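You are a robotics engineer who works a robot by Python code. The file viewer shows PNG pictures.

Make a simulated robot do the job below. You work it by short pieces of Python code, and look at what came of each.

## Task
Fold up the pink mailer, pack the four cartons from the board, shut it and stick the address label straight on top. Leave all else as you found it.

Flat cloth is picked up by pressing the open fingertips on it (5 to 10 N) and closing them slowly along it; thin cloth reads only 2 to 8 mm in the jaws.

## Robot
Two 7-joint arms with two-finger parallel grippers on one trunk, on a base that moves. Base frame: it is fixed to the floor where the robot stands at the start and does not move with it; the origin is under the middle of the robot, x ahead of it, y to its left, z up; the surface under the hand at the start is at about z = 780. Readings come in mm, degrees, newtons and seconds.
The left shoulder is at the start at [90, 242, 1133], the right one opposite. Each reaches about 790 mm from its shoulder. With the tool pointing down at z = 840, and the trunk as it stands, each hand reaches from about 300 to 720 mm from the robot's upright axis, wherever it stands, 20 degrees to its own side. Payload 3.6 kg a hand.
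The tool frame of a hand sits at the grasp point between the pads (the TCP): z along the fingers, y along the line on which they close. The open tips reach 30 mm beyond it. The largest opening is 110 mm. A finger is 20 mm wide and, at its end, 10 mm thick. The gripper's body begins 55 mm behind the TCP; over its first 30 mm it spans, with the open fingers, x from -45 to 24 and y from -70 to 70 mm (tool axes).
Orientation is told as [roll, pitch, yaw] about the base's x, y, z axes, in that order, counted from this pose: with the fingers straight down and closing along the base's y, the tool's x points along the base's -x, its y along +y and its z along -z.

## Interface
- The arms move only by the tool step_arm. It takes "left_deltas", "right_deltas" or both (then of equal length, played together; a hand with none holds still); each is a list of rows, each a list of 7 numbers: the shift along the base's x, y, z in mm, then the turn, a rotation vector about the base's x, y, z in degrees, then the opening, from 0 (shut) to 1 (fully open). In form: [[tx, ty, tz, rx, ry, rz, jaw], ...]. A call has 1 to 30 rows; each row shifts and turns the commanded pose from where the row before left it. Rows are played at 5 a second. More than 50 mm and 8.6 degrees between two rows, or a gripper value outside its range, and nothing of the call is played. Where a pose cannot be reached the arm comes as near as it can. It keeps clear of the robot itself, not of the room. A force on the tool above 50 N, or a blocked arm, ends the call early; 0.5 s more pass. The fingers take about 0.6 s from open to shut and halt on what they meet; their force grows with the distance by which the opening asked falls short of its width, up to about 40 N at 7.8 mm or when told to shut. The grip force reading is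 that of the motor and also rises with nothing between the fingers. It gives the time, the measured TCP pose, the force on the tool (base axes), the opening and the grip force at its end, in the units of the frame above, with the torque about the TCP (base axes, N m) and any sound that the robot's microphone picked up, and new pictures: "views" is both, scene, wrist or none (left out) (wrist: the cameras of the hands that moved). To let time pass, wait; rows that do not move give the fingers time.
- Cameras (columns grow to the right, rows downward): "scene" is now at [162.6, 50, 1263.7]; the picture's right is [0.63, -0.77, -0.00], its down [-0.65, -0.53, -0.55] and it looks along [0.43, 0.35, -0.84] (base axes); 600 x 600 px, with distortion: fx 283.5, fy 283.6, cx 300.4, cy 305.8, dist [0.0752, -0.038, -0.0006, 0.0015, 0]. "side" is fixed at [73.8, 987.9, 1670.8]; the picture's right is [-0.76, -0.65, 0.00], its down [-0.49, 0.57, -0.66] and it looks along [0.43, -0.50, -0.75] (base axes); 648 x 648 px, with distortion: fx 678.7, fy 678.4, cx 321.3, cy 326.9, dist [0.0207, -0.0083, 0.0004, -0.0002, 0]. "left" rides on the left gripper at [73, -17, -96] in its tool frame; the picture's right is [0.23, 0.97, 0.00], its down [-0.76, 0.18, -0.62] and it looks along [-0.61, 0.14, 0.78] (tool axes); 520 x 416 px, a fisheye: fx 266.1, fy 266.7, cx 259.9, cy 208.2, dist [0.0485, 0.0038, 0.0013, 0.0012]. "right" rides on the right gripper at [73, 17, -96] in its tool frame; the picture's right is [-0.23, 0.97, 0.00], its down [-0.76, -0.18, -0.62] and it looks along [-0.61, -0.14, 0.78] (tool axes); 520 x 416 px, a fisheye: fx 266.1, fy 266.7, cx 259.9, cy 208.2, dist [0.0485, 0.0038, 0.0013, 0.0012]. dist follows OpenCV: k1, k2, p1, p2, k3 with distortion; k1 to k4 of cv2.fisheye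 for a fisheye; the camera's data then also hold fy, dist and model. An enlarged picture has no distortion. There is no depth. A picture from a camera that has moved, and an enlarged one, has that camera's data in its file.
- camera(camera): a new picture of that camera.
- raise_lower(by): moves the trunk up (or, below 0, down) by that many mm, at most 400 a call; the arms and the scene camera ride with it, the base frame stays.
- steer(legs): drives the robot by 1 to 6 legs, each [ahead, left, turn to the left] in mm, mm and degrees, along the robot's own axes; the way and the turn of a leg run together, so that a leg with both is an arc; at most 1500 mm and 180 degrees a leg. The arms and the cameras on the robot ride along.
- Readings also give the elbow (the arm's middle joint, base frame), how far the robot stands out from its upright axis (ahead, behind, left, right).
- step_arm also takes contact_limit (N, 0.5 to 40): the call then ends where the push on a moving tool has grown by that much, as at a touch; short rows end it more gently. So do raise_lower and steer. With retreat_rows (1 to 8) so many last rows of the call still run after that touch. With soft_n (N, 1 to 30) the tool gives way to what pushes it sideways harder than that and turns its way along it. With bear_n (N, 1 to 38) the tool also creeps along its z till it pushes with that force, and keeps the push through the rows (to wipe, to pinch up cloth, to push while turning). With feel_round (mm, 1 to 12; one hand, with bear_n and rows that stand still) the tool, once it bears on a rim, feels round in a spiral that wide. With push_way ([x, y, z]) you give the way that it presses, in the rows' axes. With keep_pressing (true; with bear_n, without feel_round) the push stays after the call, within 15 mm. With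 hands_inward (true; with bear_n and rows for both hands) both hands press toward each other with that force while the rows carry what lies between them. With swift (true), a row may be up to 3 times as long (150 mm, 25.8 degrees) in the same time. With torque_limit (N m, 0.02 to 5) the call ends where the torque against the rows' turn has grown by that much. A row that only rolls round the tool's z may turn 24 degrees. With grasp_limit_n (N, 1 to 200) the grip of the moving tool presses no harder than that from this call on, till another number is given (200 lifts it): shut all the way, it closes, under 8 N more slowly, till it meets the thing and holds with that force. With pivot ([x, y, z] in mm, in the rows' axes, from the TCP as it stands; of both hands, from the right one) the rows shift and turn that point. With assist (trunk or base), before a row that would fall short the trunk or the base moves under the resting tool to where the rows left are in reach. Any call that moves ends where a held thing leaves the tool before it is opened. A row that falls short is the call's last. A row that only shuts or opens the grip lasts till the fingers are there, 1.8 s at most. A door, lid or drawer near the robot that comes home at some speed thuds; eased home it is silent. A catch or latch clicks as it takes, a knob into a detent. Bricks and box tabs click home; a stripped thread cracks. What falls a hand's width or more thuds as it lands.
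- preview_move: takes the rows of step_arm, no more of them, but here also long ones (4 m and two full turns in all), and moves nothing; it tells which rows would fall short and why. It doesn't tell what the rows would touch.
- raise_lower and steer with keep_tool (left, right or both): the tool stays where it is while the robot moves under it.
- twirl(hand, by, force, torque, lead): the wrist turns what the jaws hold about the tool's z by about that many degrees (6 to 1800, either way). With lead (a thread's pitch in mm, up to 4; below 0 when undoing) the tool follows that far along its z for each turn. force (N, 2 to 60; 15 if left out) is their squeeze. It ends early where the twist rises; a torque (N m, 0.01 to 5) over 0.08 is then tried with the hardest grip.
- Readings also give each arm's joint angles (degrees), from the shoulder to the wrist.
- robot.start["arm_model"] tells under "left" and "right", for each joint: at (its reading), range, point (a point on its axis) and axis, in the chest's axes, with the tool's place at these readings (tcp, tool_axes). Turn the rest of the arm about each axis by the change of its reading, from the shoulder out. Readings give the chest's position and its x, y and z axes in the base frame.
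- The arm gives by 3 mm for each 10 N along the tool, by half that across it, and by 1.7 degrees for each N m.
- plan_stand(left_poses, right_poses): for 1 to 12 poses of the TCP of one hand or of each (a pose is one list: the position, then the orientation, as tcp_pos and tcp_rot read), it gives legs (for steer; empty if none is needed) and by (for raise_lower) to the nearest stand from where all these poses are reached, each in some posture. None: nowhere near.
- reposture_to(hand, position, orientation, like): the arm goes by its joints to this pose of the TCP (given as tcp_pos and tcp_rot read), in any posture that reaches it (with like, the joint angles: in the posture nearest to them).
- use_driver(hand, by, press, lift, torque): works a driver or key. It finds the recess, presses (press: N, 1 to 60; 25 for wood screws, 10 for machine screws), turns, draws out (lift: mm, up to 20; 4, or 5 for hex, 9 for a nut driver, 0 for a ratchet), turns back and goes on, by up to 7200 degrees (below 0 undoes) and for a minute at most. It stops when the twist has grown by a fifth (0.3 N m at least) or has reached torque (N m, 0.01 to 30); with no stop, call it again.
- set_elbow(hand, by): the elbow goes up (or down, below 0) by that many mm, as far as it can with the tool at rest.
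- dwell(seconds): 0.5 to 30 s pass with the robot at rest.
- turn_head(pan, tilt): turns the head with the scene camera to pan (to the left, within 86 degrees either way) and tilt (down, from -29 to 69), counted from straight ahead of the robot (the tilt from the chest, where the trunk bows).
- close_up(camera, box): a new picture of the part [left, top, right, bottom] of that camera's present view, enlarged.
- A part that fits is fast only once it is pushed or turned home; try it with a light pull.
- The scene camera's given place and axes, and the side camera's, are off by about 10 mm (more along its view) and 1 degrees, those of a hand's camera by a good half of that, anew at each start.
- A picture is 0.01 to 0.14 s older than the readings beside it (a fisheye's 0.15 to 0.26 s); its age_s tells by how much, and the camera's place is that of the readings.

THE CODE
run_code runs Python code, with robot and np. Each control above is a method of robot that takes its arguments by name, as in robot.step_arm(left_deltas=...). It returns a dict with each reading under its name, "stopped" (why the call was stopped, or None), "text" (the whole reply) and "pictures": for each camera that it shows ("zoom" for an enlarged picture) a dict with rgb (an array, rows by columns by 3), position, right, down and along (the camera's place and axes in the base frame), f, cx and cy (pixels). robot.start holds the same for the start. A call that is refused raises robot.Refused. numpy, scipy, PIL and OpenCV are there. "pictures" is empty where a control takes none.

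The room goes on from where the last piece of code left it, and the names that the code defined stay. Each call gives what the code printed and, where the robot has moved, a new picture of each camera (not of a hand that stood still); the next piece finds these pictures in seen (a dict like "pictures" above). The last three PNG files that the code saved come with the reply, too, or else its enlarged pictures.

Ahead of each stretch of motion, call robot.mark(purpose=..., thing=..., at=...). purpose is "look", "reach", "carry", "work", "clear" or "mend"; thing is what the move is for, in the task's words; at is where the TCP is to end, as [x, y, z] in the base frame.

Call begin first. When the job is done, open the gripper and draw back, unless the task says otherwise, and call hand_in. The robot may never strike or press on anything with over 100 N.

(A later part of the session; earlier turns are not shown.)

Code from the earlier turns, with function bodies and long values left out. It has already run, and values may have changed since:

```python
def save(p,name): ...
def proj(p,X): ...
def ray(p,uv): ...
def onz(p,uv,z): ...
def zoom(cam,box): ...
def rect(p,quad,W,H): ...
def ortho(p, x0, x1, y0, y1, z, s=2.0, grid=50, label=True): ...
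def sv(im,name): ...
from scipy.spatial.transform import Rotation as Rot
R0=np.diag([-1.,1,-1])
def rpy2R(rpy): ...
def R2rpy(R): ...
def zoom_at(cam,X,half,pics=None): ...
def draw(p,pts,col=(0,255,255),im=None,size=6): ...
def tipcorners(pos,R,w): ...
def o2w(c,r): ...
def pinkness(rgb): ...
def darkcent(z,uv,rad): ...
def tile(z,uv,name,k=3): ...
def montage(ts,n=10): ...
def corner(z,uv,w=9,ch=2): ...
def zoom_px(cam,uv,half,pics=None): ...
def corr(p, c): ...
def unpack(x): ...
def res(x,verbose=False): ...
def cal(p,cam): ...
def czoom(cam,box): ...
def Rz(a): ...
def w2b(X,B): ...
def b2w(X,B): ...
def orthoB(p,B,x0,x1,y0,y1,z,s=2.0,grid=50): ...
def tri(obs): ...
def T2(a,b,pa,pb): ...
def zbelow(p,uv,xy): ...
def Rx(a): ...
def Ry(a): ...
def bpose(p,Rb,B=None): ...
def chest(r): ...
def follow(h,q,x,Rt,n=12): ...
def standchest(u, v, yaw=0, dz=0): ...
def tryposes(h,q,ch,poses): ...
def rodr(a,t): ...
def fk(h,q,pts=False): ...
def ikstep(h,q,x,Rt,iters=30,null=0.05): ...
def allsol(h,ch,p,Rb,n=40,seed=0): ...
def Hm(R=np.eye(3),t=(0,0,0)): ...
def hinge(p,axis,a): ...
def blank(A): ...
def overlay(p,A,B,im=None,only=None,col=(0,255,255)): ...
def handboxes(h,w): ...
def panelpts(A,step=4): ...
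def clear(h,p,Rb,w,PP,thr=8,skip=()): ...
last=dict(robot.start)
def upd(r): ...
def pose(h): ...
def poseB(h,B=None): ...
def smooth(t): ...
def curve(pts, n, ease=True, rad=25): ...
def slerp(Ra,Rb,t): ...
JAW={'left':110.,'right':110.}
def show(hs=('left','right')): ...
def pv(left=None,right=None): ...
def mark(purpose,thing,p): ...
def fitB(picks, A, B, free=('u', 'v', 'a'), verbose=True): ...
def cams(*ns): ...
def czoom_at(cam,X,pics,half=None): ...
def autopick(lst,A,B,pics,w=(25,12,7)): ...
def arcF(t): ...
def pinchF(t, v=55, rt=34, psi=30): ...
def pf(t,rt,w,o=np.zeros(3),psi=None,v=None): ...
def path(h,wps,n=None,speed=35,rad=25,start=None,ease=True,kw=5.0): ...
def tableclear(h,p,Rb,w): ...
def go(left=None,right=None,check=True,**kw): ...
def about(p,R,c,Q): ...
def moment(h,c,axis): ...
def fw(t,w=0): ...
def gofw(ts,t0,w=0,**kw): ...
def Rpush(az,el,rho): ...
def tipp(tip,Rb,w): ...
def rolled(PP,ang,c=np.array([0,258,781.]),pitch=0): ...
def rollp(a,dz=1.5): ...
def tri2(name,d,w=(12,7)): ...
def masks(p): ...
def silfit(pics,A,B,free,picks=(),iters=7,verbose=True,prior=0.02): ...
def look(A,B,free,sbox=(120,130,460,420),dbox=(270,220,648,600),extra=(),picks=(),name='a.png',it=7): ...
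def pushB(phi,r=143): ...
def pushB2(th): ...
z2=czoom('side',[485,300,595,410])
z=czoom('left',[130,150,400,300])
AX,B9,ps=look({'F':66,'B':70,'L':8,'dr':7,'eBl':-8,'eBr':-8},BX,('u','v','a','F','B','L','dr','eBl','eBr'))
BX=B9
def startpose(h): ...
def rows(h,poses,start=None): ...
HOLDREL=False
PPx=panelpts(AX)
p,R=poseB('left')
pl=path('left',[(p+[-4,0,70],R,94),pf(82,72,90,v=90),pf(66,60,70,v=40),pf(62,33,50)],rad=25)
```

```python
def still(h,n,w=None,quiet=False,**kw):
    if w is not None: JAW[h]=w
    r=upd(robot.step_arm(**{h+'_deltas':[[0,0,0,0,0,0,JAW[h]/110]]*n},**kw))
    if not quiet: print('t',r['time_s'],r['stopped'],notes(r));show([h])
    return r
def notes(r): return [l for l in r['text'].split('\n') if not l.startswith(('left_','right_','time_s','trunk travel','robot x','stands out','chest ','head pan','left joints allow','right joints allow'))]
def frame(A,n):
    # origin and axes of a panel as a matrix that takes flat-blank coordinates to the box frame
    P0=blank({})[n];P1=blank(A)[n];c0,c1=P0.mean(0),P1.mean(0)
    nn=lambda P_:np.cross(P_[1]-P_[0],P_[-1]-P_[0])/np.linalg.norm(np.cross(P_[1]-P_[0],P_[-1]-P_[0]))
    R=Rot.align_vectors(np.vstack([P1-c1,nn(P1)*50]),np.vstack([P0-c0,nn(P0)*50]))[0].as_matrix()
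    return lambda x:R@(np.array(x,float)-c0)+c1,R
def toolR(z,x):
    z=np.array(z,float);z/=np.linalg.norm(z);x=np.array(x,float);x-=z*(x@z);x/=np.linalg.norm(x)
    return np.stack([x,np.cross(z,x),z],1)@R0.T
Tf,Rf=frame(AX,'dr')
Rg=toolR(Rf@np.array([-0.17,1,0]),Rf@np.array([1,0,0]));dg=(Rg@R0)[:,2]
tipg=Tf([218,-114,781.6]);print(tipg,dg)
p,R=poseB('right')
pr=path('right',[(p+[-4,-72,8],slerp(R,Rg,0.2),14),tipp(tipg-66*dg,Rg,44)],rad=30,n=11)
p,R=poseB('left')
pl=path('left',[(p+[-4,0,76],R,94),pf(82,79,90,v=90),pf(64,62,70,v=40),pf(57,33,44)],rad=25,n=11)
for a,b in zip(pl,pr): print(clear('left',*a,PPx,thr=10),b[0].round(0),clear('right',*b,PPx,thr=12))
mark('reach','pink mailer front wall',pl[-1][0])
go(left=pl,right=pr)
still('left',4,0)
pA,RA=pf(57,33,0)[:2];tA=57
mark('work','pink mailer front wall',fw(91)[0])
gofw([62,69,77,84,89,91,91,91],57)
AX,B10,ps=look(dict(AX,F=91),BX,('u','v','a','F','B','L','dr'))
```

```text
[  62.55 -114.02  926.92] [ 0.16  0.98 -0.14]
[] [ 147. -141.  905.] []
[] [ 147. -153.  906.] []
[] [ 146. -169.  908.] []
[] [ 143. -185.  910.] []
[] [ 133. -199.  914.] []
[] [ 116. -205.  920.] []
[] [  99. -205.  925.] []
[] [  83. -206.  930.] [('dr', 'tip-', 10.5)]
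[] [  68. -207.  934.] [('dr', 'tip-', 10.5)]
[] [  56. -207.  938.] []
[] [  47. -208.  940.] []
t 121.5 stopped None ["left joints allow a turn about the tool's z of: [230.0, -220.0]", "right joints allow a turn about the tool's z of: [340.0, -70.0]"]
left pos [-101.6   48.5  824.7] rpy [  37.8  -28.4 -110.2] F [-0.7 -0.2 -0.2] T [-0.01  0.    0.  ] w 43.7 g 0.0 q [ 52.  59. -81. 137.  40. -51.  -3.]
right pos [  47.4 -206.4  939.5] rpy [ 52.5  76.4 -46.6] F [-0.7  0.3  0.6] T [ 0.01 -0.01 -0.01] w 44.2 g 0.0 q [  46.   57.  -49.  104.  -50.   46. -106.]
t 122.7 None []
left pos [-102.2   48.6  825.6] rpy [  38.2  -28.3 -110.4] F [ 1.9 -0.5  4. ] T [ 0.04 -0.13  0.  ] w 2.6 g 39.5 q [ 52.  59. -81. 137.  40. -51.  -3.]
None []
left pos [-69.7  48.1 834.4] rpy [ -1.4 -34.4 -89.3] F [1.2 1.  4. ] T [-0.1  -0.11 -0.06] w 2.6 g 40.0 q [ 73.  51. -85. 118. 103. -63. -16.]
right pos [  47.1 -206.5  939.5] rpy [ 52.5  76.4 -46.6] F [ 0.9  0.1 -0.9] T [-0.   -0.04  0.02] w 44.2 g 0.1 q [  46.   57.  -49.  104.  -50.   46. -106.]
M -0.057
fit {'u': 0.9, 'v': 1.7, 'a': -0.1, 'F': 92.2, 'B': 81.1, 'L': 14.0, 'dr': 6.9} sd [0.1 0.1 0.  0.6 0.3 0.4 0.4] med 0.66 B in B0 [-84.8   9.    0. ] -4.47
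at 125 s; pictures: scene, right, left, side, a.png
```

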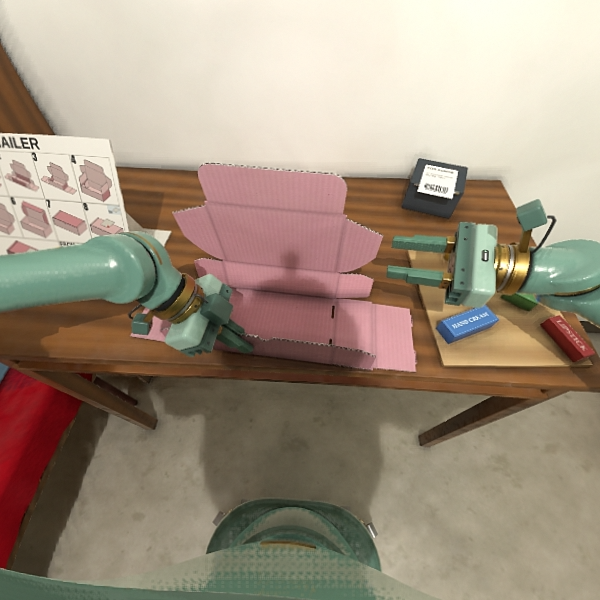

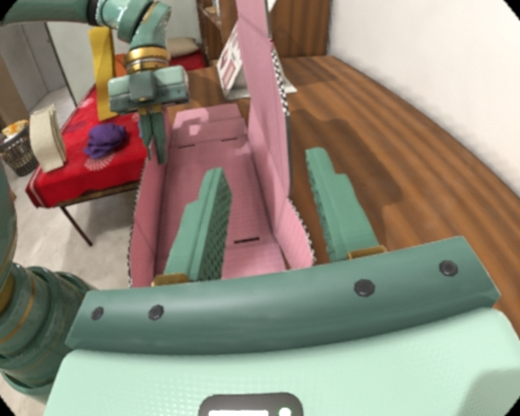

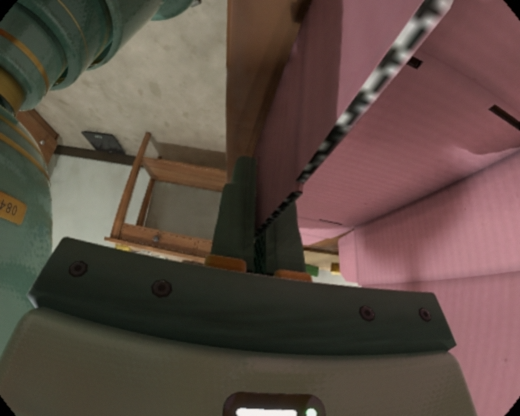

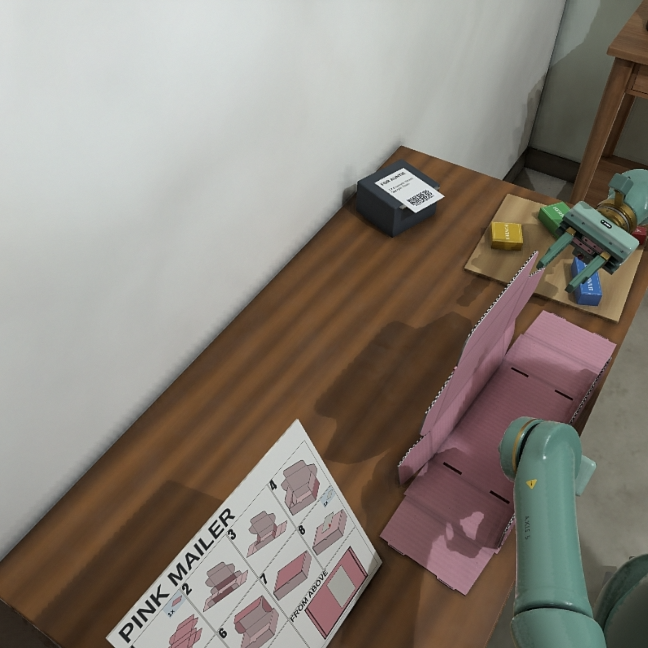

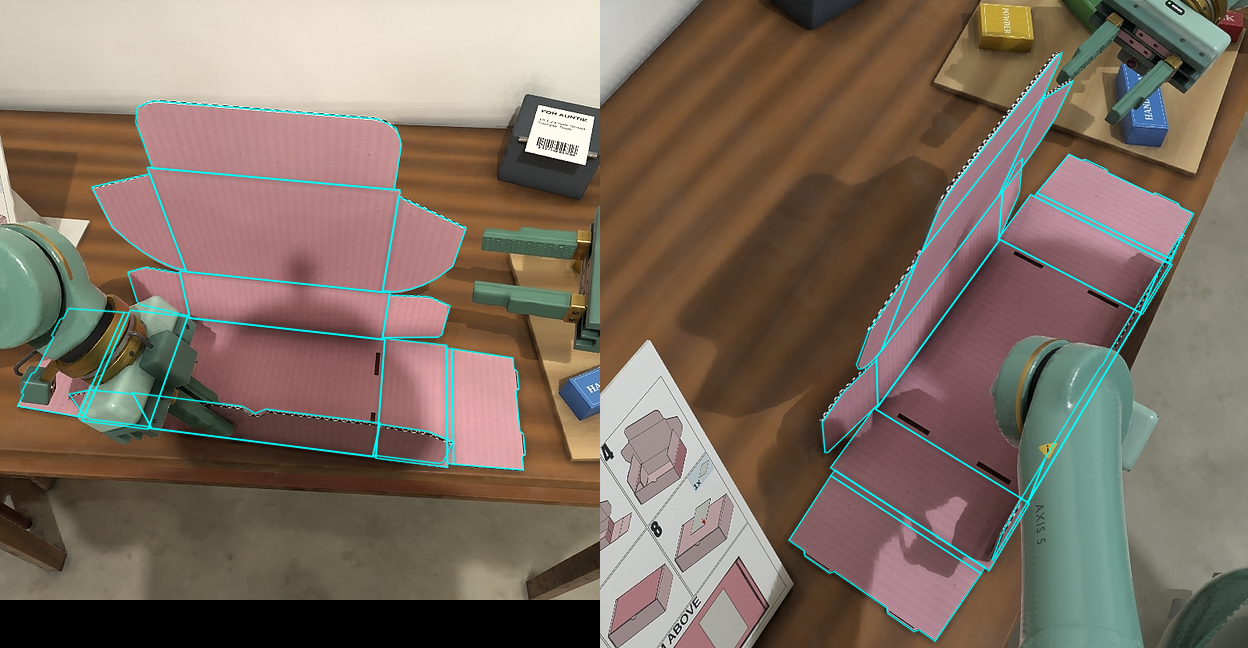

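```python
BX=B10
def earpose(wall,side,eps,A,a=29,r=49,el=None,az=None,rho=-90):
    # side: -1 right, +1 left
    th=np.radians(A[wall]);sg=1 if wall=='B' else -1
    w=np.array([sg*np.cos(th),0,np.sin(th)]);n=np.array([-sg*np.sin(th),0,np.cos(th)]);o=np.array([0,side,0.])
    c=np.array([71.7 if wall=='B' else -71.2,112*side,781.5]);e_=np.radians(eps)
    e=o*np.cos(e_)+n*np.sin(e_);m=-n*np.cos(e_)+o*np.sin(e_)
    if el is None: el=np.interp(eps,[0,60,120,165],[32,34,46,52])
    if az is None: az=sg*np.interp(eps,[-10,40,110,165],[-18,-6,14,36])
    Rb=Rz(side*az)@Rx(-side*(90-el))@Rz(-side*rho);R=Rb@R0
    off=1.2+10*(abs(R[:,0]@m)+abs(R[:,1]@m))
    return tipp(c+a*w+r*e+off*m,Rb,0)
A_=dict(AX,B=80,L=13,F=91)
for wall in 'BF':
    for eps in(-16,10,40,70,100,130,150,165):
        a=earpose(wall,-1,eps,A_);PP=panelpts(dict(A_,**{'e'+wall+'r':eps},**({'eBr':88} if wall=='F' else {})))
        print(wall,eps,a[0].round(0),clear('right',*a,PP,thr=10))
```

```text
B -16 [ 110. -180.  822.] [('eBr', 'fin+', 9.8), ('eBr', 'tip-', 0.8), ('eBr', 'fin-', -4.2)]
B 10 [  88. -187.  825.] [('eBr', 'tip-', 1.9), ('eBr', 'fin-', 2.1)]
B 40 [  58. -183.  830.] [('eBr', 'tip+', 8.8), ('eBr', 'tip-', 2.2), ('eBr', 'fin-', 9.9)]
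B 70 [  34. -163.  835.] [('eBr', 'tip+', 5.5), ('eBr', 'tip-', 2.1), ('dr', 'cam', 9.1)]
B 100 [  24. -133.  839.] [('eBr', 'tip+', 2.0), ('eBr', 'tip-', 1.8), ('dr', 'cam', 10.0)]
B 130 [  26. -107.  840.] [('L', 'cam', 7.4), ('eBr', 'tip+', 2.3), ('eBr', 'tip-', 4.5), ('dr', 'rail', 2.2), ('dr', 'body', 6.0), ('dr', 'cam', 7.6)]
B 150 [ 33. -92. 839.] [('L', 'cam', -1.4), ('T', 'cam', 3.5), ('eBr', 'tip+', 2.1), ('eBr', 'tip-', 6.5), ('dr', 'rail', 1.1), ('dr', 'body', 4.6), ('dr', 'cam', 4.7)]
B 165 [ 42. -83. 838.] [('L', 'cam', -8.2), ('T', 'cam', -3.4), ('eBr', 'tip+', 2.3), ('eBr', 'tip-', 7.8), ('dr', 'rail', -1.7), ('dr', 'body', 1.2), ('dr', 'cam', 1.8)]
F -16 [-103. -180.  827.] [('eFr', 'tip+', 1.6), ('eFr', 'fin+', -2.4)]
F 10 [ -80. -187.  827.] [('eFr', 'tip+', 2.0), ('eFr', 'fin+', 4.4)]
F 40 [ -51. -182.  827.] [('eFr', 'tip+', 2.2), ('eFr', 'tip-', 8.7)]
F 70 [ -27. -163.  827.] [('eFr', 'tip+', 2.1), ('eFr', 'tip-', 5.7)]
F 100 [ -17. -133.  830.] [('eFr', 'tip+', 1.8), ('eFr', 'tip-', 1.9)]
F 130 [ -18. -108.  832.] [('eFr', 'tip+', 4.8), ('eFr', 'tip-', 2.3), ('dr', 'body', 7.2)]
F 150 [-25. -93. 833.] [('eFr', 'tip+', 6.7), ('eFr', 'tip-', 1.8), ('eBr', 'rail', 7.6), ('dr', 'body', -2.9), ('dr', 'wrist', 1.5)]
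F 165 [-34. -83. 834.] [('eFr', 'tip+', 8.2), ('eFr', 'tip-', 2.6), ('eFr', 'fin-', 8.3), ('eBr', 'body', 6.9), ('dr', 'body', 0.6), ('dr', 'wrist', -8.9)]
at 125 s; pictures: none, as the robot has not moved
```

```python
def eB(eps,side=-1,A=None): return earpose('B',side,eps,A or A_,el=np.interp(eps,[0,60,120,165],[32,36,50,56]),az=np.interp(eps,[-10,40,110,165],[-20,-6,16,34]),rho=np.interp(eps,[-10,60,130],[-75,-50,-25]))
def eF(eps,side=-1,A=None): return earpose('F',side,eps,A or A_,el=np.interp(eps,[0,60,120,165],[40,42,52,58]),az=np.interp(eps,[-10,40,110,165],[14,6,-6,-18]),rho=np.interp(eps,[-10,130],[-25,-35]))
def handhand(pl_,pr_):
    (p1,R1,w1),(p2,R2,w2)=pl_,pr_;best=(1e9,)
    for bn,(lo,hi) in handboxes('left',w1).items():
        g=np.stack(np.meshgrid(*[np.linspace(lo[k],hi[k],7) for k in range(3)]),-1).reshape(-1,3)
        for c in clear('right',p2,R2,w2,{bn:np.array(p1)+g@(R1@R0).T},thr=200):
            if c[2]<best[0]:best=(c[2],c[0],c[1])
    return best
LH=(*poseB('left'),2.6)
for wall,fn in(('B',eB),('F',eF)):
    for eps in(-24 if wall=='B' else -12,10,40,70,100,130,150,165):
        a=fn(eps);PP=panelpts(dict(A_,**{'e'+wall+'r':max(eps,-9 if wall=='B' else 0)},**({'eBr':88} if wall=='F' else {})))
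        print(wall,eps,a[0].round(0),clear('right',*a,PP,thr=10),handhand(LH,a),tableclear('right',*a))
pv(right=[eB(e) for e in(-24,10,40,70,100,130,150,165)]+[eF(e) for e in(-12,10,40,70,100,130,150,165)])
```

```text
B -24 [ 118. -175.  820.] [('eBr', 'fin-', 9.8)] (1000000000.0,) (np.float64(13.8), 'tip-')
B 10 [  89. -187.  825.] [('eBr', 'tip+', 8.9), ('eBr', 'tip-', 2.0), ('eBr', 'fin-', 5.3)] (1000000000.0,) (np.float64(17.8), 'tip-')
B 40 [  57. -182.  831.] [('eBr', 'tip+', 5.2), ('eBr', 'tip-', 2.6)] (1000000000.0,) (np.float64(22.3), 'tip-')
B 70 [  33. -161.  836.] [('eBr', 'tip+', 1.9), ('eBr', 'tip-', 3.3)] (177.2, 'tip+', 'tip-') (np.float64(26.2), 'tip-')
B 100 [  23. -135.  840.] [('eBr', 'tip+', 2.2), ('eBr', 'tip-', 7.0), ('dr', 'rail', 1.3), ('dr', 'body', 8.1)] (152.4, 'tip+', 'tip-') (np.float64(28.8), 'tip-')
B 130 [  27. -104.  841.] [('eBr', 'tip+', 1.6), ('eBr', 'tip-', 9.0), ('dr', 'rail', 7.5), ('dr', 'body', -2.7)] (118.3, 'body', 'cam') (np.float64(29.0), 'tip-')
B 150 [ 35. -90. 840.] [('L', 'rail', 5.5), ('eBr', 'tip+', 2.4), ('eBr', 'tip-', 9.1), ('dr', 'rail', 2.2), ('dr', 'body', -4.1), ('dr', 'wrist', 8.5)] (93.4, 'body', 'cam') (np.float64(27.9), 'tip-')
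B 165 [ 43. -82. 839.] [('L', 'rail', -2.6), ('L', 'body', 3.6), ('eBr', 'tip+', 2.8), ('eBr', 'fin+', 9.8), ('eBr', 'tip-', 8.9), ('dr', 'rail', -2.9), ('dr', 'body', -7.5), ('dr', 'wrist', 5.3)] (77.7, 'body', 'cam') (np.float64(26.7), 'tip-')
F -12 [-101. -179.  830.] [] (169.4, 'tip-', 'tip+') (np.float64(24.5), 'tip-')
F 10 [ -81. -185.  830.] [('eFr', 'tip+', 2.0), ('eFr', 'fin+', 4.5), ('eFr', 'tip-', 8.0)] (174.6, 'tip-', 'tip+') (np.float64(20.2), 'tip-')
F 40 [ -51. -180.  830.] [('eFr', 'tip+', 1.9), ('eFr', 'fin+', 9.7), ('eFr', 'tip-', 9.3)] (169.6, 'tip+', 'tip+') (np.float64(19.7), 'tip-')
F 70 [ -28. -159.  830.] [('eFr', 'tip+', 2.1), ('eFr', 'tip-', 8.9)] (151.5, 'tip+', 'tip+') (np.float64(19.6), 'tip-')
F 100 [ -19. -135.  832.] [('eFr', 'tip+', 2.6), ('eFr', 'tip-', 7.4)] (131.1, 'tip+', 'tip+') (np.float64(20.3), 'tip-')
F 130 [ -22. -107.  834.] [('eFr', 'tip+', 2.1), ('eFr', 'tip-', 4.6)] (104.8, 'tip+', 'tip+') (np.float64(21.2), 'tip-')
F 150 [-32. -91. 835.] [('eFr', 'tip+', 1.9), ('eFr', 'fin+', 8.9), ('eFr', 'tip-', 2.8)] (87.6, 'tip+', 'tip+') (np.float64(21.9), 'tip-')
F 165 [-42. -83. 836.] [('eFr', 'tip+', 2.6), ('eFr', 'fin+', 7.8), ('eFr', 'tip-', 1.7), ('eFr', 'fin-', 6.4)] (78.7, 'tip+', 'tip+') (np.float64(22.5), 'tip-')
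preview 16 every row is in reach
at 125 s; pictures: scene, side
```

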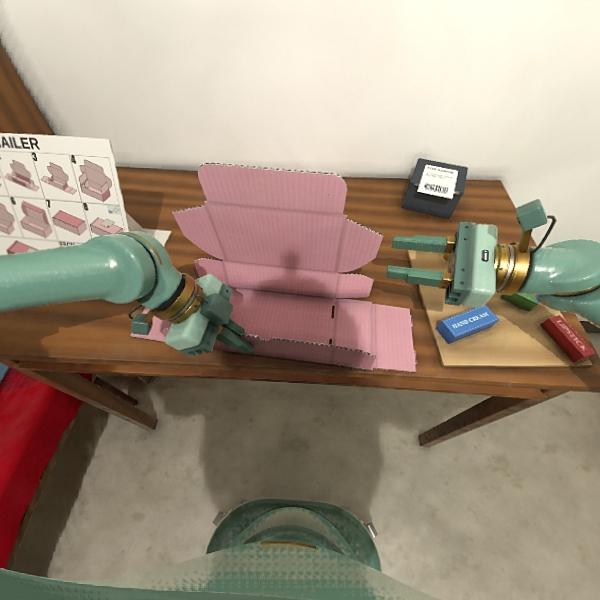

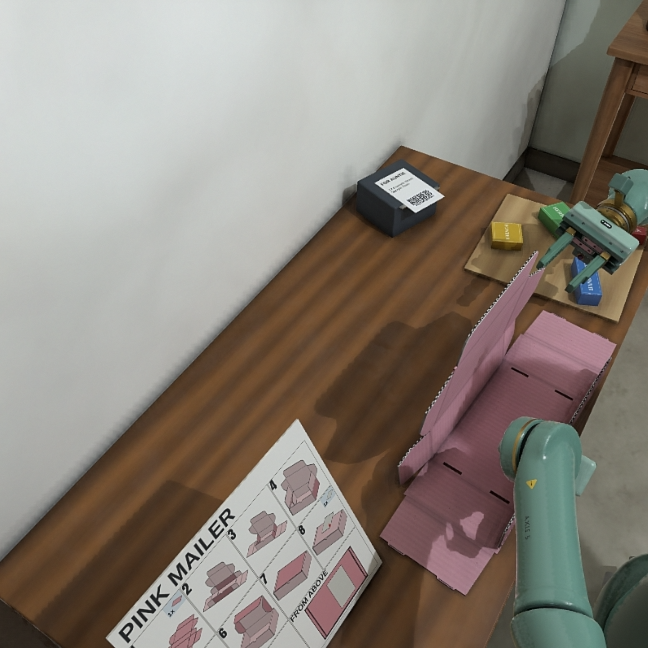

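```python
def handboxes(h,w):
    cy=-17 if h=='left' else 17
    bx={'rail':((-24,-59,-74),(24,59,-55)),'body':((-28,-57,-108),(28,57,-70)),'back':((-47,-23,-125),(-20,23,-72)),'neck':((-38,-38,-150),(38,38,-105)),'wrist':((-46,-46,-235),(46,46,-145)),'cam':((58,cy-20,-132),(103,cy+20,-84))}
    for s,n in((1,'+'),(-1,'-')):
        ys=sorted((s*w/2,s*(w/2+10)));bx['tip'+n]=((-10,ys[0],8),(10,ys[1],30))
        ys=sorted((s*w/2,s*(w/2+15)));bx['fin'+n]=((-11,ys[0],-44),(11,ys[1],8))
        bx['brk'+n]=((-14,ys[0],-70),(14,ys[1],-44))
    return bx
def eB(eps,side=-1,A=None): return earpose('B',side,eps,A or A_,el=np.interp(eps,[0,60,120,165],[32,34,43,47]),az=np.interp(eps,[-10,40,100,165],[-20,-2,26,50]),rho=np.interp(eps,[-10,60,130],[-75,-55,-30]))
for eps in(-24,10,40,70,100,130,150,165):
    a=eB(eps);PP=panelpts(dict(A_,eBr=max(eps,-9)))
    print(eps,a[0].round(0),clear('right',*a,PP,thr=12),handhand(LH,a),tableclear('right',*a))
a=eB(-27);dd=(a[1]@R0)[:,2]
pin=path('right',[((98,-228,880),slerp(poseB('right')[1],a[1],0.6),10),(a[0]-14*dd,a[1],0),a],rad=25,n=7)
PP=panelpts(dict(A_,eBr=-9))
for a in pin: print(a[0].round(0),clear('right',*a,PP,thr=12),tableclear('right',*a))
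sweep=[eB(e) for e in(-14,2,19,36,53,70,87,104,121,136,150,160,166,166,166,166,166,166)]
pv(right=pin+sweep)
seq=[(*poseB('right'),0)]+pin+sweep;print(max(np.degrees(Rot.from_matrix(b[1]@a[1].T).magnitude()) for a,b in zip(seq,seq[1:])))
```

```text
-24 [ 118. -175.  820.] [('eBr', 'fin-', 9.8)] (1000000000.0,) (np.float64(13.8), 'tip-')
10 [  88. -188.  825.] [('eBr', 'tip+', 9.2), ('eBr', 'tip-', 1.9), ('eBr', 'fin-', 4.6)] (1000000000.0,) (np.float64(17.9), 'tip-')
40 [  56. -183.  830.] [('eBr', 'tip+', 6.0), ('eBr', 'tip-', 2.4)] (1000000000.0,) (np.float64(22.2), 'tip-')
70 [  29. -162.  835.] [('eBr', 'tip+', 2.7), ('eBr', 'tip-', 1.7)] (174.7, 'tip+', 'tip-') (np.float64(25.9), 'tip-')
100 [  17. -134.  838.] [('eBr', 'tip+', 2.0), ('eBr', 'tip-', 4.4)] (148.7, 'tip+', 'tip-') (np.float64(27.7), 'tip-')
130 [  21. -105.  838.] [('eFr', 'rail', 9.1), ('eBr', 'tip+', 2.4), ('eBr', 'tip-', 7.2)] (118.4, 'back', 'cam') (np.float64(27.6), 'tip-')
150 [ 31. -89. 837.] [('eBr', 'tip+', 1.8), ('eBr', 'tip-', 7.9)] (90.9, 'back', 'cam') (np.float64(25.8), 'tip-')
165 [ 40. -80. 836.] [('B', 'tip+', 10.4), ('eBr', 'tip+', 2.2), ('eBr', 'tip-', 8.4)] (74.3, 'back', 'cam') (np.float64(24.2), 'tip-')
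[  56. -212.  929.] [] (np.float64(112.0), 'back')
[  69. -217.  913.] [] (np.float64(101.4), 'back')
[  85. -223.  895.] [] (np.float64(89.5), 'back')
[  99. -221.  875.] [] (np.float64(70.8), 'tip-')
[ 112. -203.  850.] [('eBr', 'tip-', 6.2)] (np.float64(44.7), 'tip-')
[ 121. -188.  832.] [] (np.float64(25.2), 'tip-')
[ 119. -173.  820.] [('eBr', 'fin-', 11.7)] (np.float64(13.5), 'tip-')
preview 25 every row is in reach
7.619078052472306
at 125 s; pictures: scene, side
```

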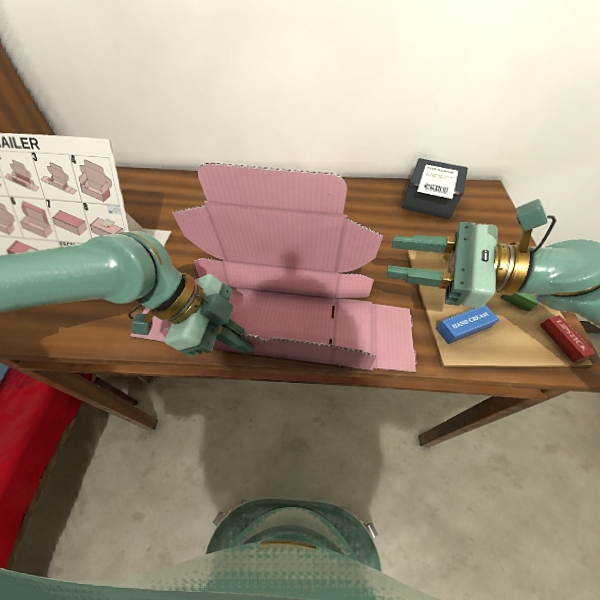

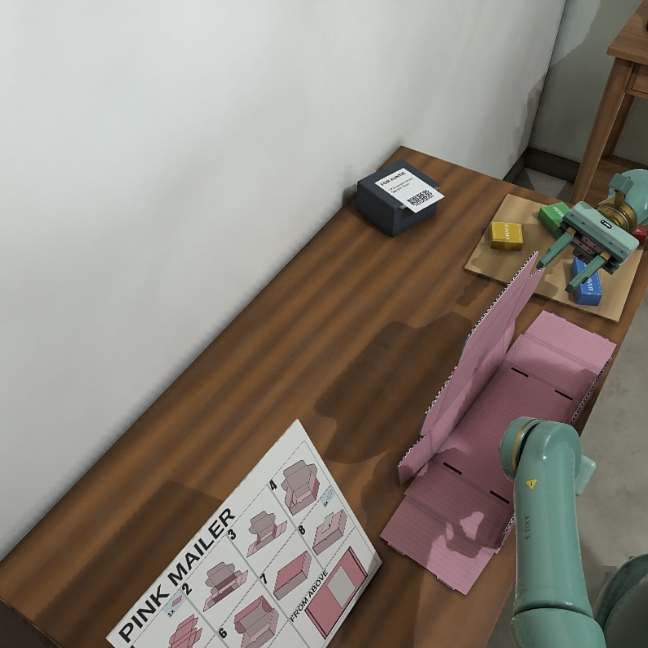

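```python
def eB(eps,side=-1,A=None): return earpose('B',side,eps,A or A_,a=np.interp(eps,[60,150],[29,23]),el=np.interp(eps,[0,60,120,165],[32,34,45,48]),az=np.interp(eps,[-10,40,100,165],[-20,-2,25,49]),rho=np.interp(eps,[-10,60,130],[-75,-55,-30]))
a=eB(-27);dd=(a[1]@R0)[:,2]
pin=path('right',[((108,-230,880),slerp(poseB('right')[1],a[1],0.6),10),(a[0]-14*dd+[3,0,0],a[1],0),a],rad=25,n=7)
sweep=[eB(e) for e in(-14,2,19,36,53,70,87,104,121,136,147,152,152,152)]
mark('reach','pink mailer ear',a[0]);go(right=pin,quiet=True)
mark('work','pink mailer ear',sweep[-1][0]);go(right=sweep)
AX,B11,ps=look(dict(AX,eBr=152),BX,('u','v','a','B','L'))
save(czoom('right',[110,20,410,280]),'b.png')
```

```text
t 130.5 stopped None ["right joints allow a turn about the tool's z of: [360.0, -60.0]"]
right pos [ 33.1 -86.5 828.6] rpy [ 38.6  19.4 -66.9] F [-0.9 -0.4  0. ] T [-0.03  0.03 -0.02] w 0.0 g 31.0 q [ 116.   16. -142.  115.   22.  -40. -116.]
fit {'u': 0.2, 'v': 1.3, 'a': 0.8, 'B': 80.0, 'L': 13.4} sd [0.1 0.1 0.  0.2 0.3] med 0.69 B in B0 [-84.4  10.3   0. ] -3.71
at 131 s; pictures: scene, right, side, a.png, b.png
```

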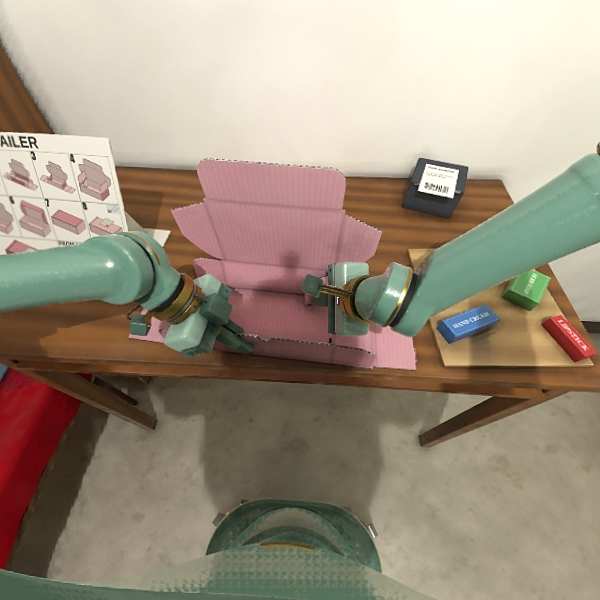

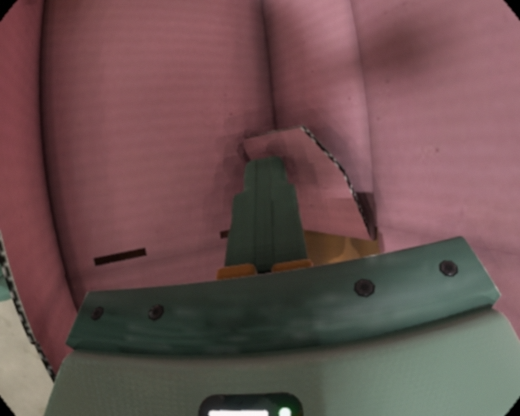

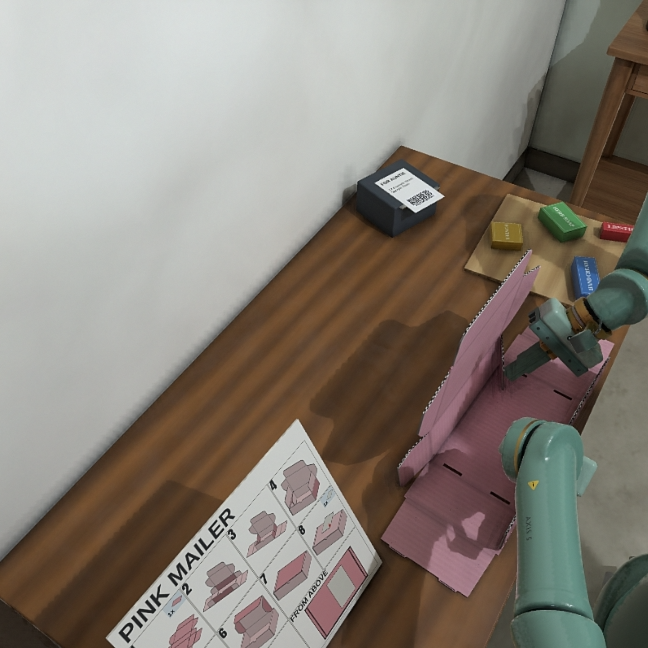

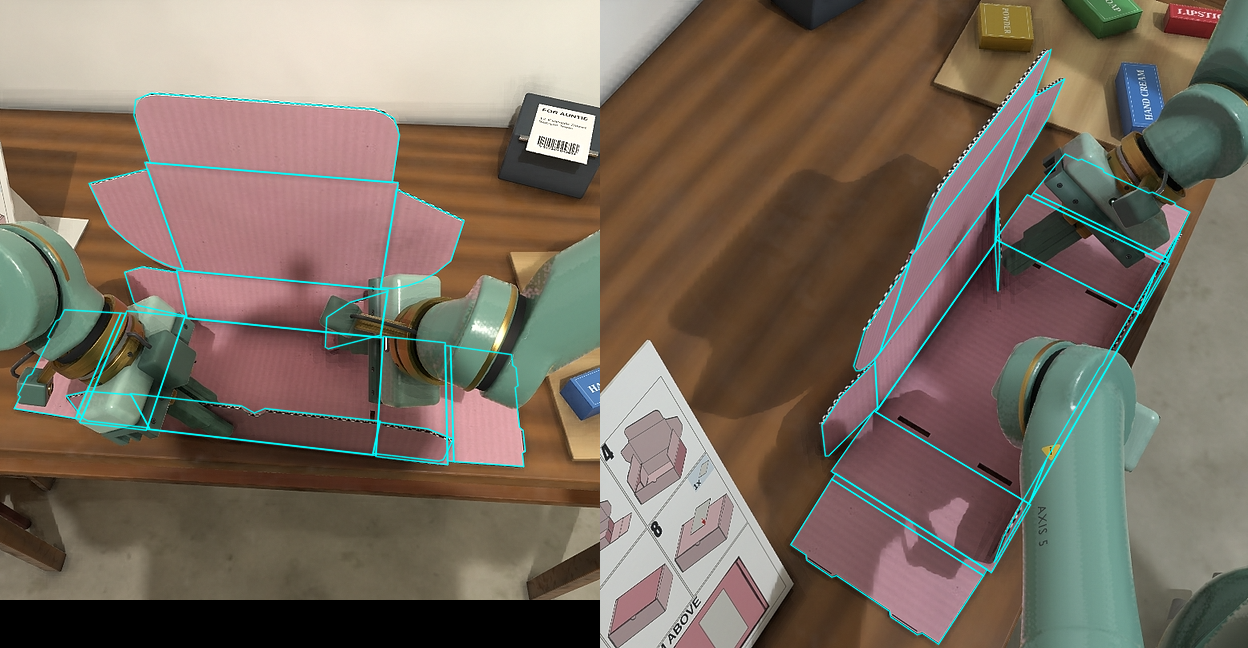

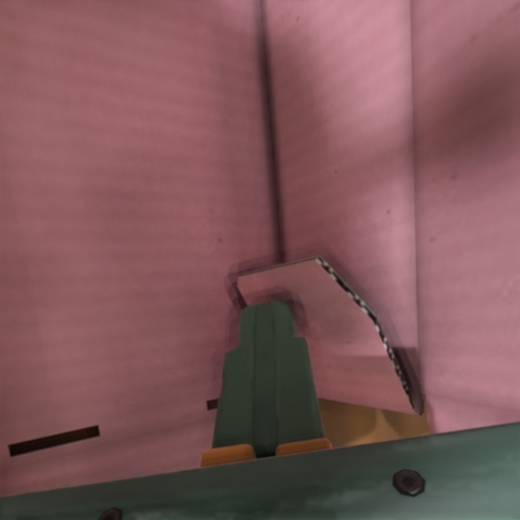

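```python
BX=B11;LH=(*poseB('left'),2.6)
def eF(eps,side=-1,A=None): return earpose('F',side,eps,A or A_,a=26,el=np.interp(eps,[0,60,120,165],[44,45,52,58]),az=np.interp(eps,[-10,40,110,165],[16,8,-6,-18]),rho=np.interp(eps,[-10,130],[-35,-35]))
push=[eB(e) for e in(159,164,167,167,167,167,167)]
a0=eF(-20);st_=push[-1]
tr=path('right',[eB(135),((5,-150,842),slerp(eB(135)[1],a0[1],0.25),0),((-45,-222,848),slerp(eB(135)[1],a0[1],0.7),0),((-104,-222,846),a0[1],0),a0],start=st_,rad=22,n=12)
sw=[eF(e) for e in(-6,10,28,46,64,82,100,118,134,148,158,164,167,167,167,167,167,167)]
PP=panelpts(dict(A_,eBr=88))
for a in tr: print(a[0].round(0),clear('right',*a,PP,thr=12),tableclear('right',*a))
pv(right=push[2:3]+tr+sw[:13])
```

```text
[ 36. -85. 831.] [('eBr', 'fin+', 5.1), ('eBr', 'fin-', 2.7), ('eBr', 'brk-', 10.3)] (np.float64(19.5), 'tip-')
[ 29. -93. 833.] [('eBr', 'fin+', -0.9), ('eBr', 'fin-', -3.3)] (np.float64(21.1), 'tip-')
[  20. -108.  835.] [('eFr', 'rail', 8.4), ('eBr', 'tip+', 2.5), ('eBr', 'fin+', -6.6), ('eBr', 'tip-', 0.9), ('eBr', 'fin-', -7.5)] (np.float64(23.8), 'tip-')
[  11. -133.  839.] [('eFr', 'rail', 7.4), ('eBr', 'tip+', -4.1), ('eBr', 'fin+', 2.8), ('eBr', 'tip-', -2.9), ('eBr', 'fin-', 7.3)] (np.float64(27.9), 'tip-')
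[  -2. -159.  843.] [] (np.float64(31.4), 'tip-')
[ -19. -184.  845.] [] (np.float64(33.6), 'tip-')
[ -36. -209.  847.] [] (np.float64(35.7), 'tip-')
[ -61. -222.  847.] [] (np.float64(36.3), 'tip-')
[ -89. -221.  846.] [] (np.float64(35.5), 'tip-')
[-105. -207.  841.] [] (np.float64(35.3), 'tip-')
[-106. -188.  834.] [] (np.float64(30.3), 'tip-')
[-107. -174.  829.] [] (np.float64(26.5), 'tip-')
preview 26 right hand would fall short: row 9, 10 (row 9: joint 3, 7 at its end (1 is at the shoulder); short by 9.0 mm and 1.0 degrees; another posture of the arm reaches the last pose; with assist the robot looks for a place from which the rows are in reach)
at 131 s; pictures: scene, side
```

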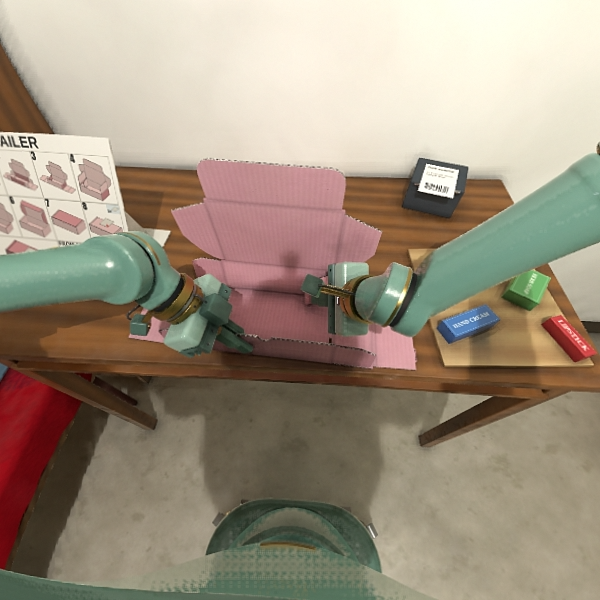

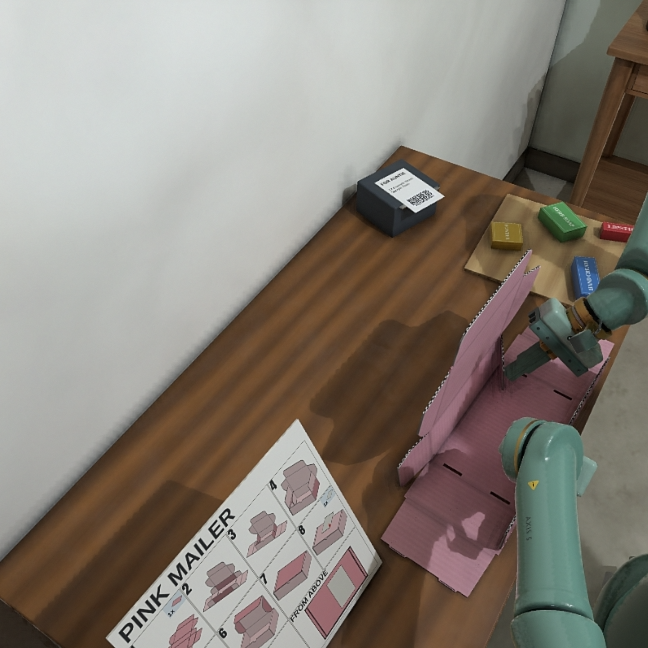

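```python
def simq(h,poses,q=None,show_=True,every=1):
    cp,cR=chest(last);cp=w2b(cp,BX);cR=Rz(BX[1]).T@cR;q=np.array(q if q is not None else last[h+'_joint angles'],float)
    for i,(p,Rb,w) in enumerate(poses):
        x=cR.T@(np.array(p)-cp);Rt=cR.T@Rb@R0;x0,Ra=fk(h,q);rv=Rot.from_matrix(Rt@Ra.T).as_rotvec()
        for s in(.25,.5,.75,1): q,ep,er=ikstep(h,q,x0+s*(x-x0),Rot.from_rotvec(rv*s).as_matrix()@Ra,iters=8,null=0.02)
        if show_ and i%every==0:print(i,q.round(0),round(ep,1),round(er,1))
    return q
for name,back in [('r100',[135,118,100]),('r70',[135,118,100,85,70]),('r50',[135,118,100,85,70,55,40])]:
    bk=[eB(e) for e in back];s_=bk[-1]
    tr=path('right',[((-45,-222,848),slerp(s_[1],a0[1],0.7),0),((-104,-222,846),a0[1],0),a0],start=s_,rad=22,n=8)
    print(name);pv(right=push[2:3]+bk+tr+sw[:13:2])
simq('right',push[2:3]+bk+tr+sw[:13:2]);
```

```text
r100
preview 19 right hand would fall short: row 9, 10 (row 9: joint 3, 7 at its end (1 is at the shoulder); short by 32.0 mm and 2.0 degrees; another posture of the arm reaches the last pose; with assist the robot looks for a place from which the rows are in reach)
r70
preview 21 right hand would fall short: row 10 (row 10: joint 3 at its end (1 is at the shoulder); short by 9.0 mm and 1.0 degrees; another posture of the arm reaches the last pose; with assist the robot looks for a place from which the rows are in reach)
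r50
preview 23 every row is in reach
0 [ 115.   14. -140.  113.   29.  -43. -117.] 0.0 0.0
1 [ 114.   23. -140.  117.   16.  -35. -127.] 0.0 0.0
2 [ 113.   30. -139.  118.   11.  -27. -131.] 0.0 0.0
3 [ 110.   37. -137.  116.    3.  -17. -135.] 0.0 0.0
4 [ 107.   42. -134.  112.   -5.   -4. -137.] 0.0 0.0
5 [ 103.   46. -129.  106.  -11.   11. -140.] 0.0 0.0
6 [ 100.   46. -125.   98.  -17.   26. -143.] 0.0 0.0
7 [  97.   44. -122.   89.  -22.   40. -145.] 0.0 0.0
8 [  98.   48. -122.   95.  -27.   35. -140.] 0.0 0.0
9 [ 101.   52. -125.  103.  -32.   28. -135.] 0.0 0.0
10 [ 106.   56. -131.  113.  -39.   20. -127.] 0.0 0.0
11 [ 116.   57. -143.  122.  -47.    9. -117.] 0.0 0.0
12 [ 114.   63. -142.  130. -109.   11.  -62.] 0.0 0.0
13 [  97.   69. -124.  137. -137.   24.  -49.] 0.0 0.0
14 [  87.   65. -116.  137. -146.   29.  -42.] 0.0 0.0
15 [  81.   62. -110.  136. -151.   32.  -40.] 0.0 0.0
16 [  83.   63. -110.  134. -144.   30.  -46.] 0.0 0.0
17 [  94.   59. -119.  126. -115.   22.  -68.] 0.0 0.0
18 [  97.   51. -119.  116.  -88.   24.  -95.] 0.0 0.0
19 [  97.   43. -116.  110.  -85.   33. -103.] 0.0 0.0
20 [  99.   36. -115.  107.  -86.   40. -106.] 0.0 0.0
21 [ 100.   31. -115.  107.  -88.   43. -106.] 0.0 0.0
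22 [ 100.   30. -115.  107.  -90.   45. -105.] 0.0 0.0
at 131 s; pictures: scene, side
```

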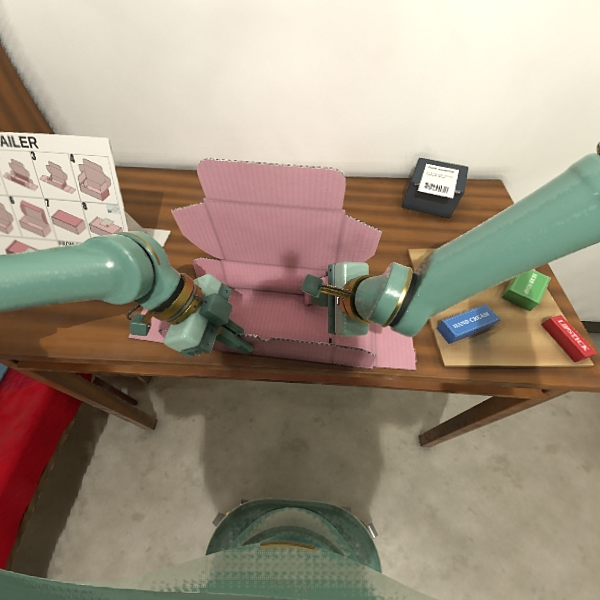

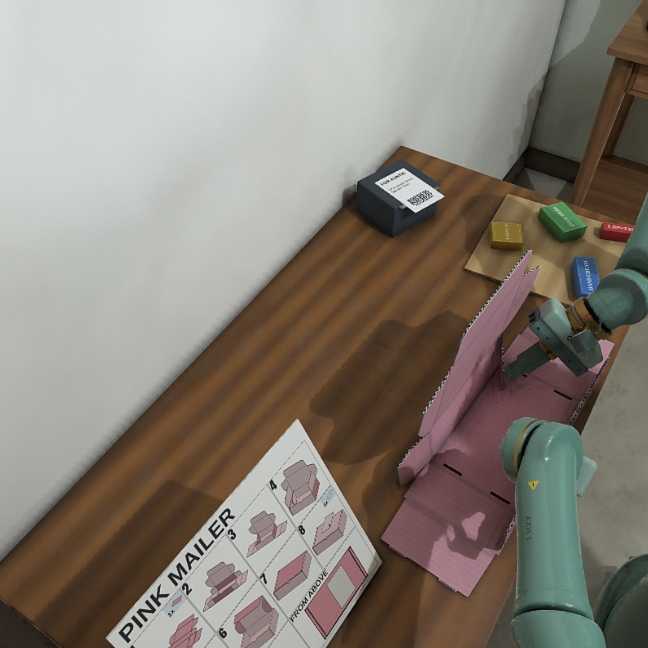

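```python
def eF(eps,side=-1,A=None): return earpose('F',side,eps,A or A_,a=26,el=np.interp(eps,[0,60,120,165],[62,58,57,58]),az=np.interp(eps,[-10,40,110,165],[12,4,-8,-18]),rho=-30)
a0=eF(-22)
sw=[eF(e) for e in(-6,10,28,46,64,82,100,118,134,148,158,164,167,167,167,167,167,167)]
bk=[eB(e) for e in(160,146,131,116,100,85)]
tr=path('right',[((18,-185,842),Rpush(-2,40,-45),0),((-45,-218,852),Rpush(-3,54,-36),0),((-102,-212,848),a0[1],0),a0],start=bk[-1],rad=22,n=9)
for a in tr: print(a[0].round(0),clear('right',*a,PP,thr=12),tableclear('right',*a))
pv(right=push[2:3]+bk+tr+sw[:13])
simq('right',push[2:3]+bk+tr+sw[:13:2]);
for e,a in zip((-6,10,28,46,64,82,100,118,134,148,158,164,167),sw): print(e,clear('right',*a,panelpts(dict(A_,eBr=88,eFr=max(e,0)),step=8),thr=8,skip=('eFr',)),handhand(LH,a)[0])
```

```text
[  21. -155.  837.] [('eBr', 'tip+', 10.4)] (np.float64(26.6), 'tip-')
[  20. -164.  838.] [] (np.float64(28.2), 'tip-')
[  17. -177.  841.] [] (np.float64(30.5), 'tip-')
[   8. -189.  843.] [] (np.float64(32.8), 'tip-')
[ -16. -203.  847.] [] (np.float64(35.5), 'tip-')
[ -42. -214.  851.] [] (np.float64(38.0), 'tip-')
[ -74. -215.  850.] [('eFr', 'tip+', 9.2)] (np.float64(37.0), 'tip-')
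[ -96. -208.  847.] [] (np.float64(36.5), 'tip-')
[-104. -184.  840.] [] (np.float64(33.0), 'tip-')
[-105. -166.  835.] [] (np.float64(28.3), 'tip-')
preview 30 every row is in reach
0 [ 115.   14. -140.  113.   29.  -43. -117.] 0.0 0.0
1 [ 114.   17. -138.  114.   28.  -43. -121.] 0.0 0.0
2 [ 113.   21. -138.  116.   23.  -39. -127.] 0.0 0.0
3 [ 113.   26. -138.  117.   18.  -34. -133.] 0.0 0.0
4 [ 112.   32. -137.  117.   13.  -27. -136.] 0.0 0.0
5 [ 109.   38. -135.  116.    6.  -17. -139.] 0.0 0.0
6 [ 107.   43. -133.  112.   -1.   -4. -141.] 0.0 0.0
7 [ 108.   43. -135.  110.   -6.    2. -141.] 0.0 0.0
8 [ 109.   44. -135.  108.  -13.   11. -142.] 0.0 0.0
9 [ 109.   45. -134.  105.  -21.   21. -144.] 0.0 0.0
10 [ 110.   47. -134.  105.  -29.   28. -145.] 0.0 0.0
11 [ 118.   46. -141.  112.  -39.   24. -136.] 0.0 0.0
12 [ 124.   46. -147.  120.  -57.   22. -119.] 0.0 0.0
13 [ 125.   49. -146.  130. -102.   23.  -73.] 0.0 0.0
14 [ 118.   52. -138.  137. -129.   37.  -50.] 0.0 0.0
15 [ 110.   49. -131.  137. -136.   43.  -46.] 0.0 0.0
16 [ 105.   46. -126.  136. -139.   46.  -44.] 0.0 0.0
17 [ 105.   48. -125.  134. -134.   45.  -50.] 0.0 0.0
18 [ 107.   48. -126.  126. -117.   38.  -69.] 0.0 0.0
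19 [ 105.   44. -123.  116.  -99.   36.  -89.] 0.0 0.0
20 [ 102.   39. -118.  110.  -91.   40. -103.] 0.0 0.0
21 [ 100.   34. -115.  107.  -89.   43. -109.] 0.0 0.0
22 [ 100.   31. -114.  107.  -90.   45. -110.] 0.0 0.0
23 [  99.   30. -114.  107.  -91.   46. -110.] 0.0 0.0
-6 [] 168.1
10 [] 171.7
28 [] 171.0
46 [] 164.8
64 [] 154.1
82 [] 143.8
100 [] 131.0
118 [] 115.9
134 [] 101.7
148 [] 89.8
158 [] 82.7
164 [] 79.3
167 [] 78.1
at 131 s; pictures: scene, side
```

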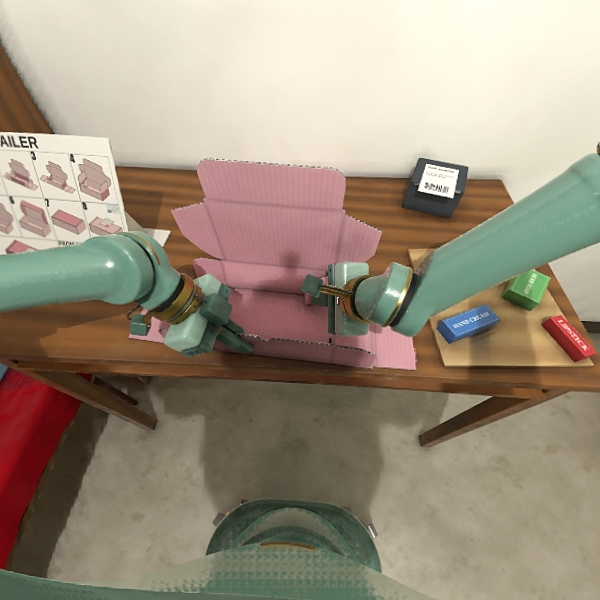

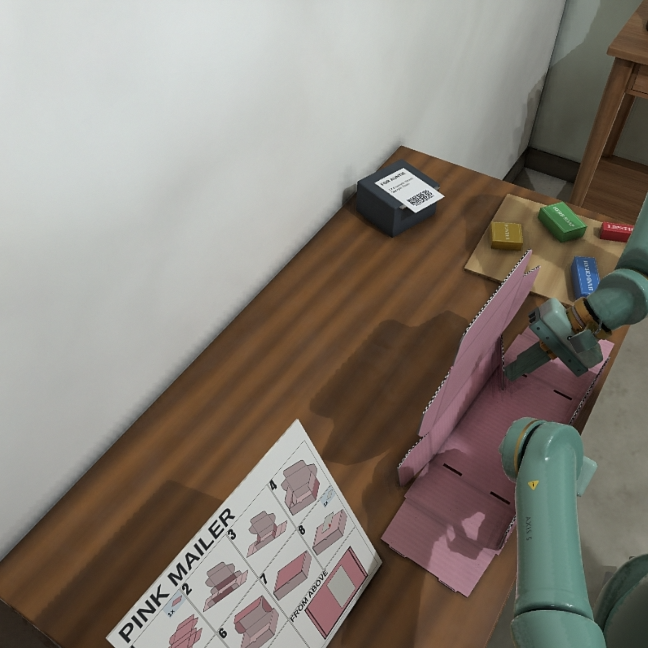

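```python
mark('work','pink mailer ear',push[-1][0]);go(right=push)
mark('reach','pink mailer ear',a0[0]);go(right=bk+tr)
AX,B12,ps=look(dict(AX,eBr=88),BX,('u','v','a','B','L'))
```

```text
t 132.2 stopped None ["right joints allow a turn about the tool's z of: [360.0, -70.0]"]
right pos [ 40.4 -80.7 830.9] rpy [ 37.8  20.  -72.2] F [-0.2 -0.4 -0.7] T [ 0.    0.04 -0.01] w 0.0 g 30.5 q [ 114.   16. -138.  112.   30.  -44. -120.]
t 136.0 stopped None ["right joints allow a turn about the tool's z of: [280.0, -160.0]"]
right pos [-105.4 -165.2  834.1] rpy [ 24.9  13.2 -39.3] F [-0.5  0.2 -0.1] T [-0.   -0.01  0.02] w 0.0 g 30.9 q [ 106.   45. -128.  135. -141.   45.  -41.]
fit {'u': -0.3, 'v': -1.3, 'a': -0.3, 'B': 69.0, 'L': 14.1} sd [0.1 0.1 0.  0.2 0.3] med 0.68 B in B0 [-84.8   9.1   0. ] -3.99
at 136 s; pictures: scene, right, side, a.png
```

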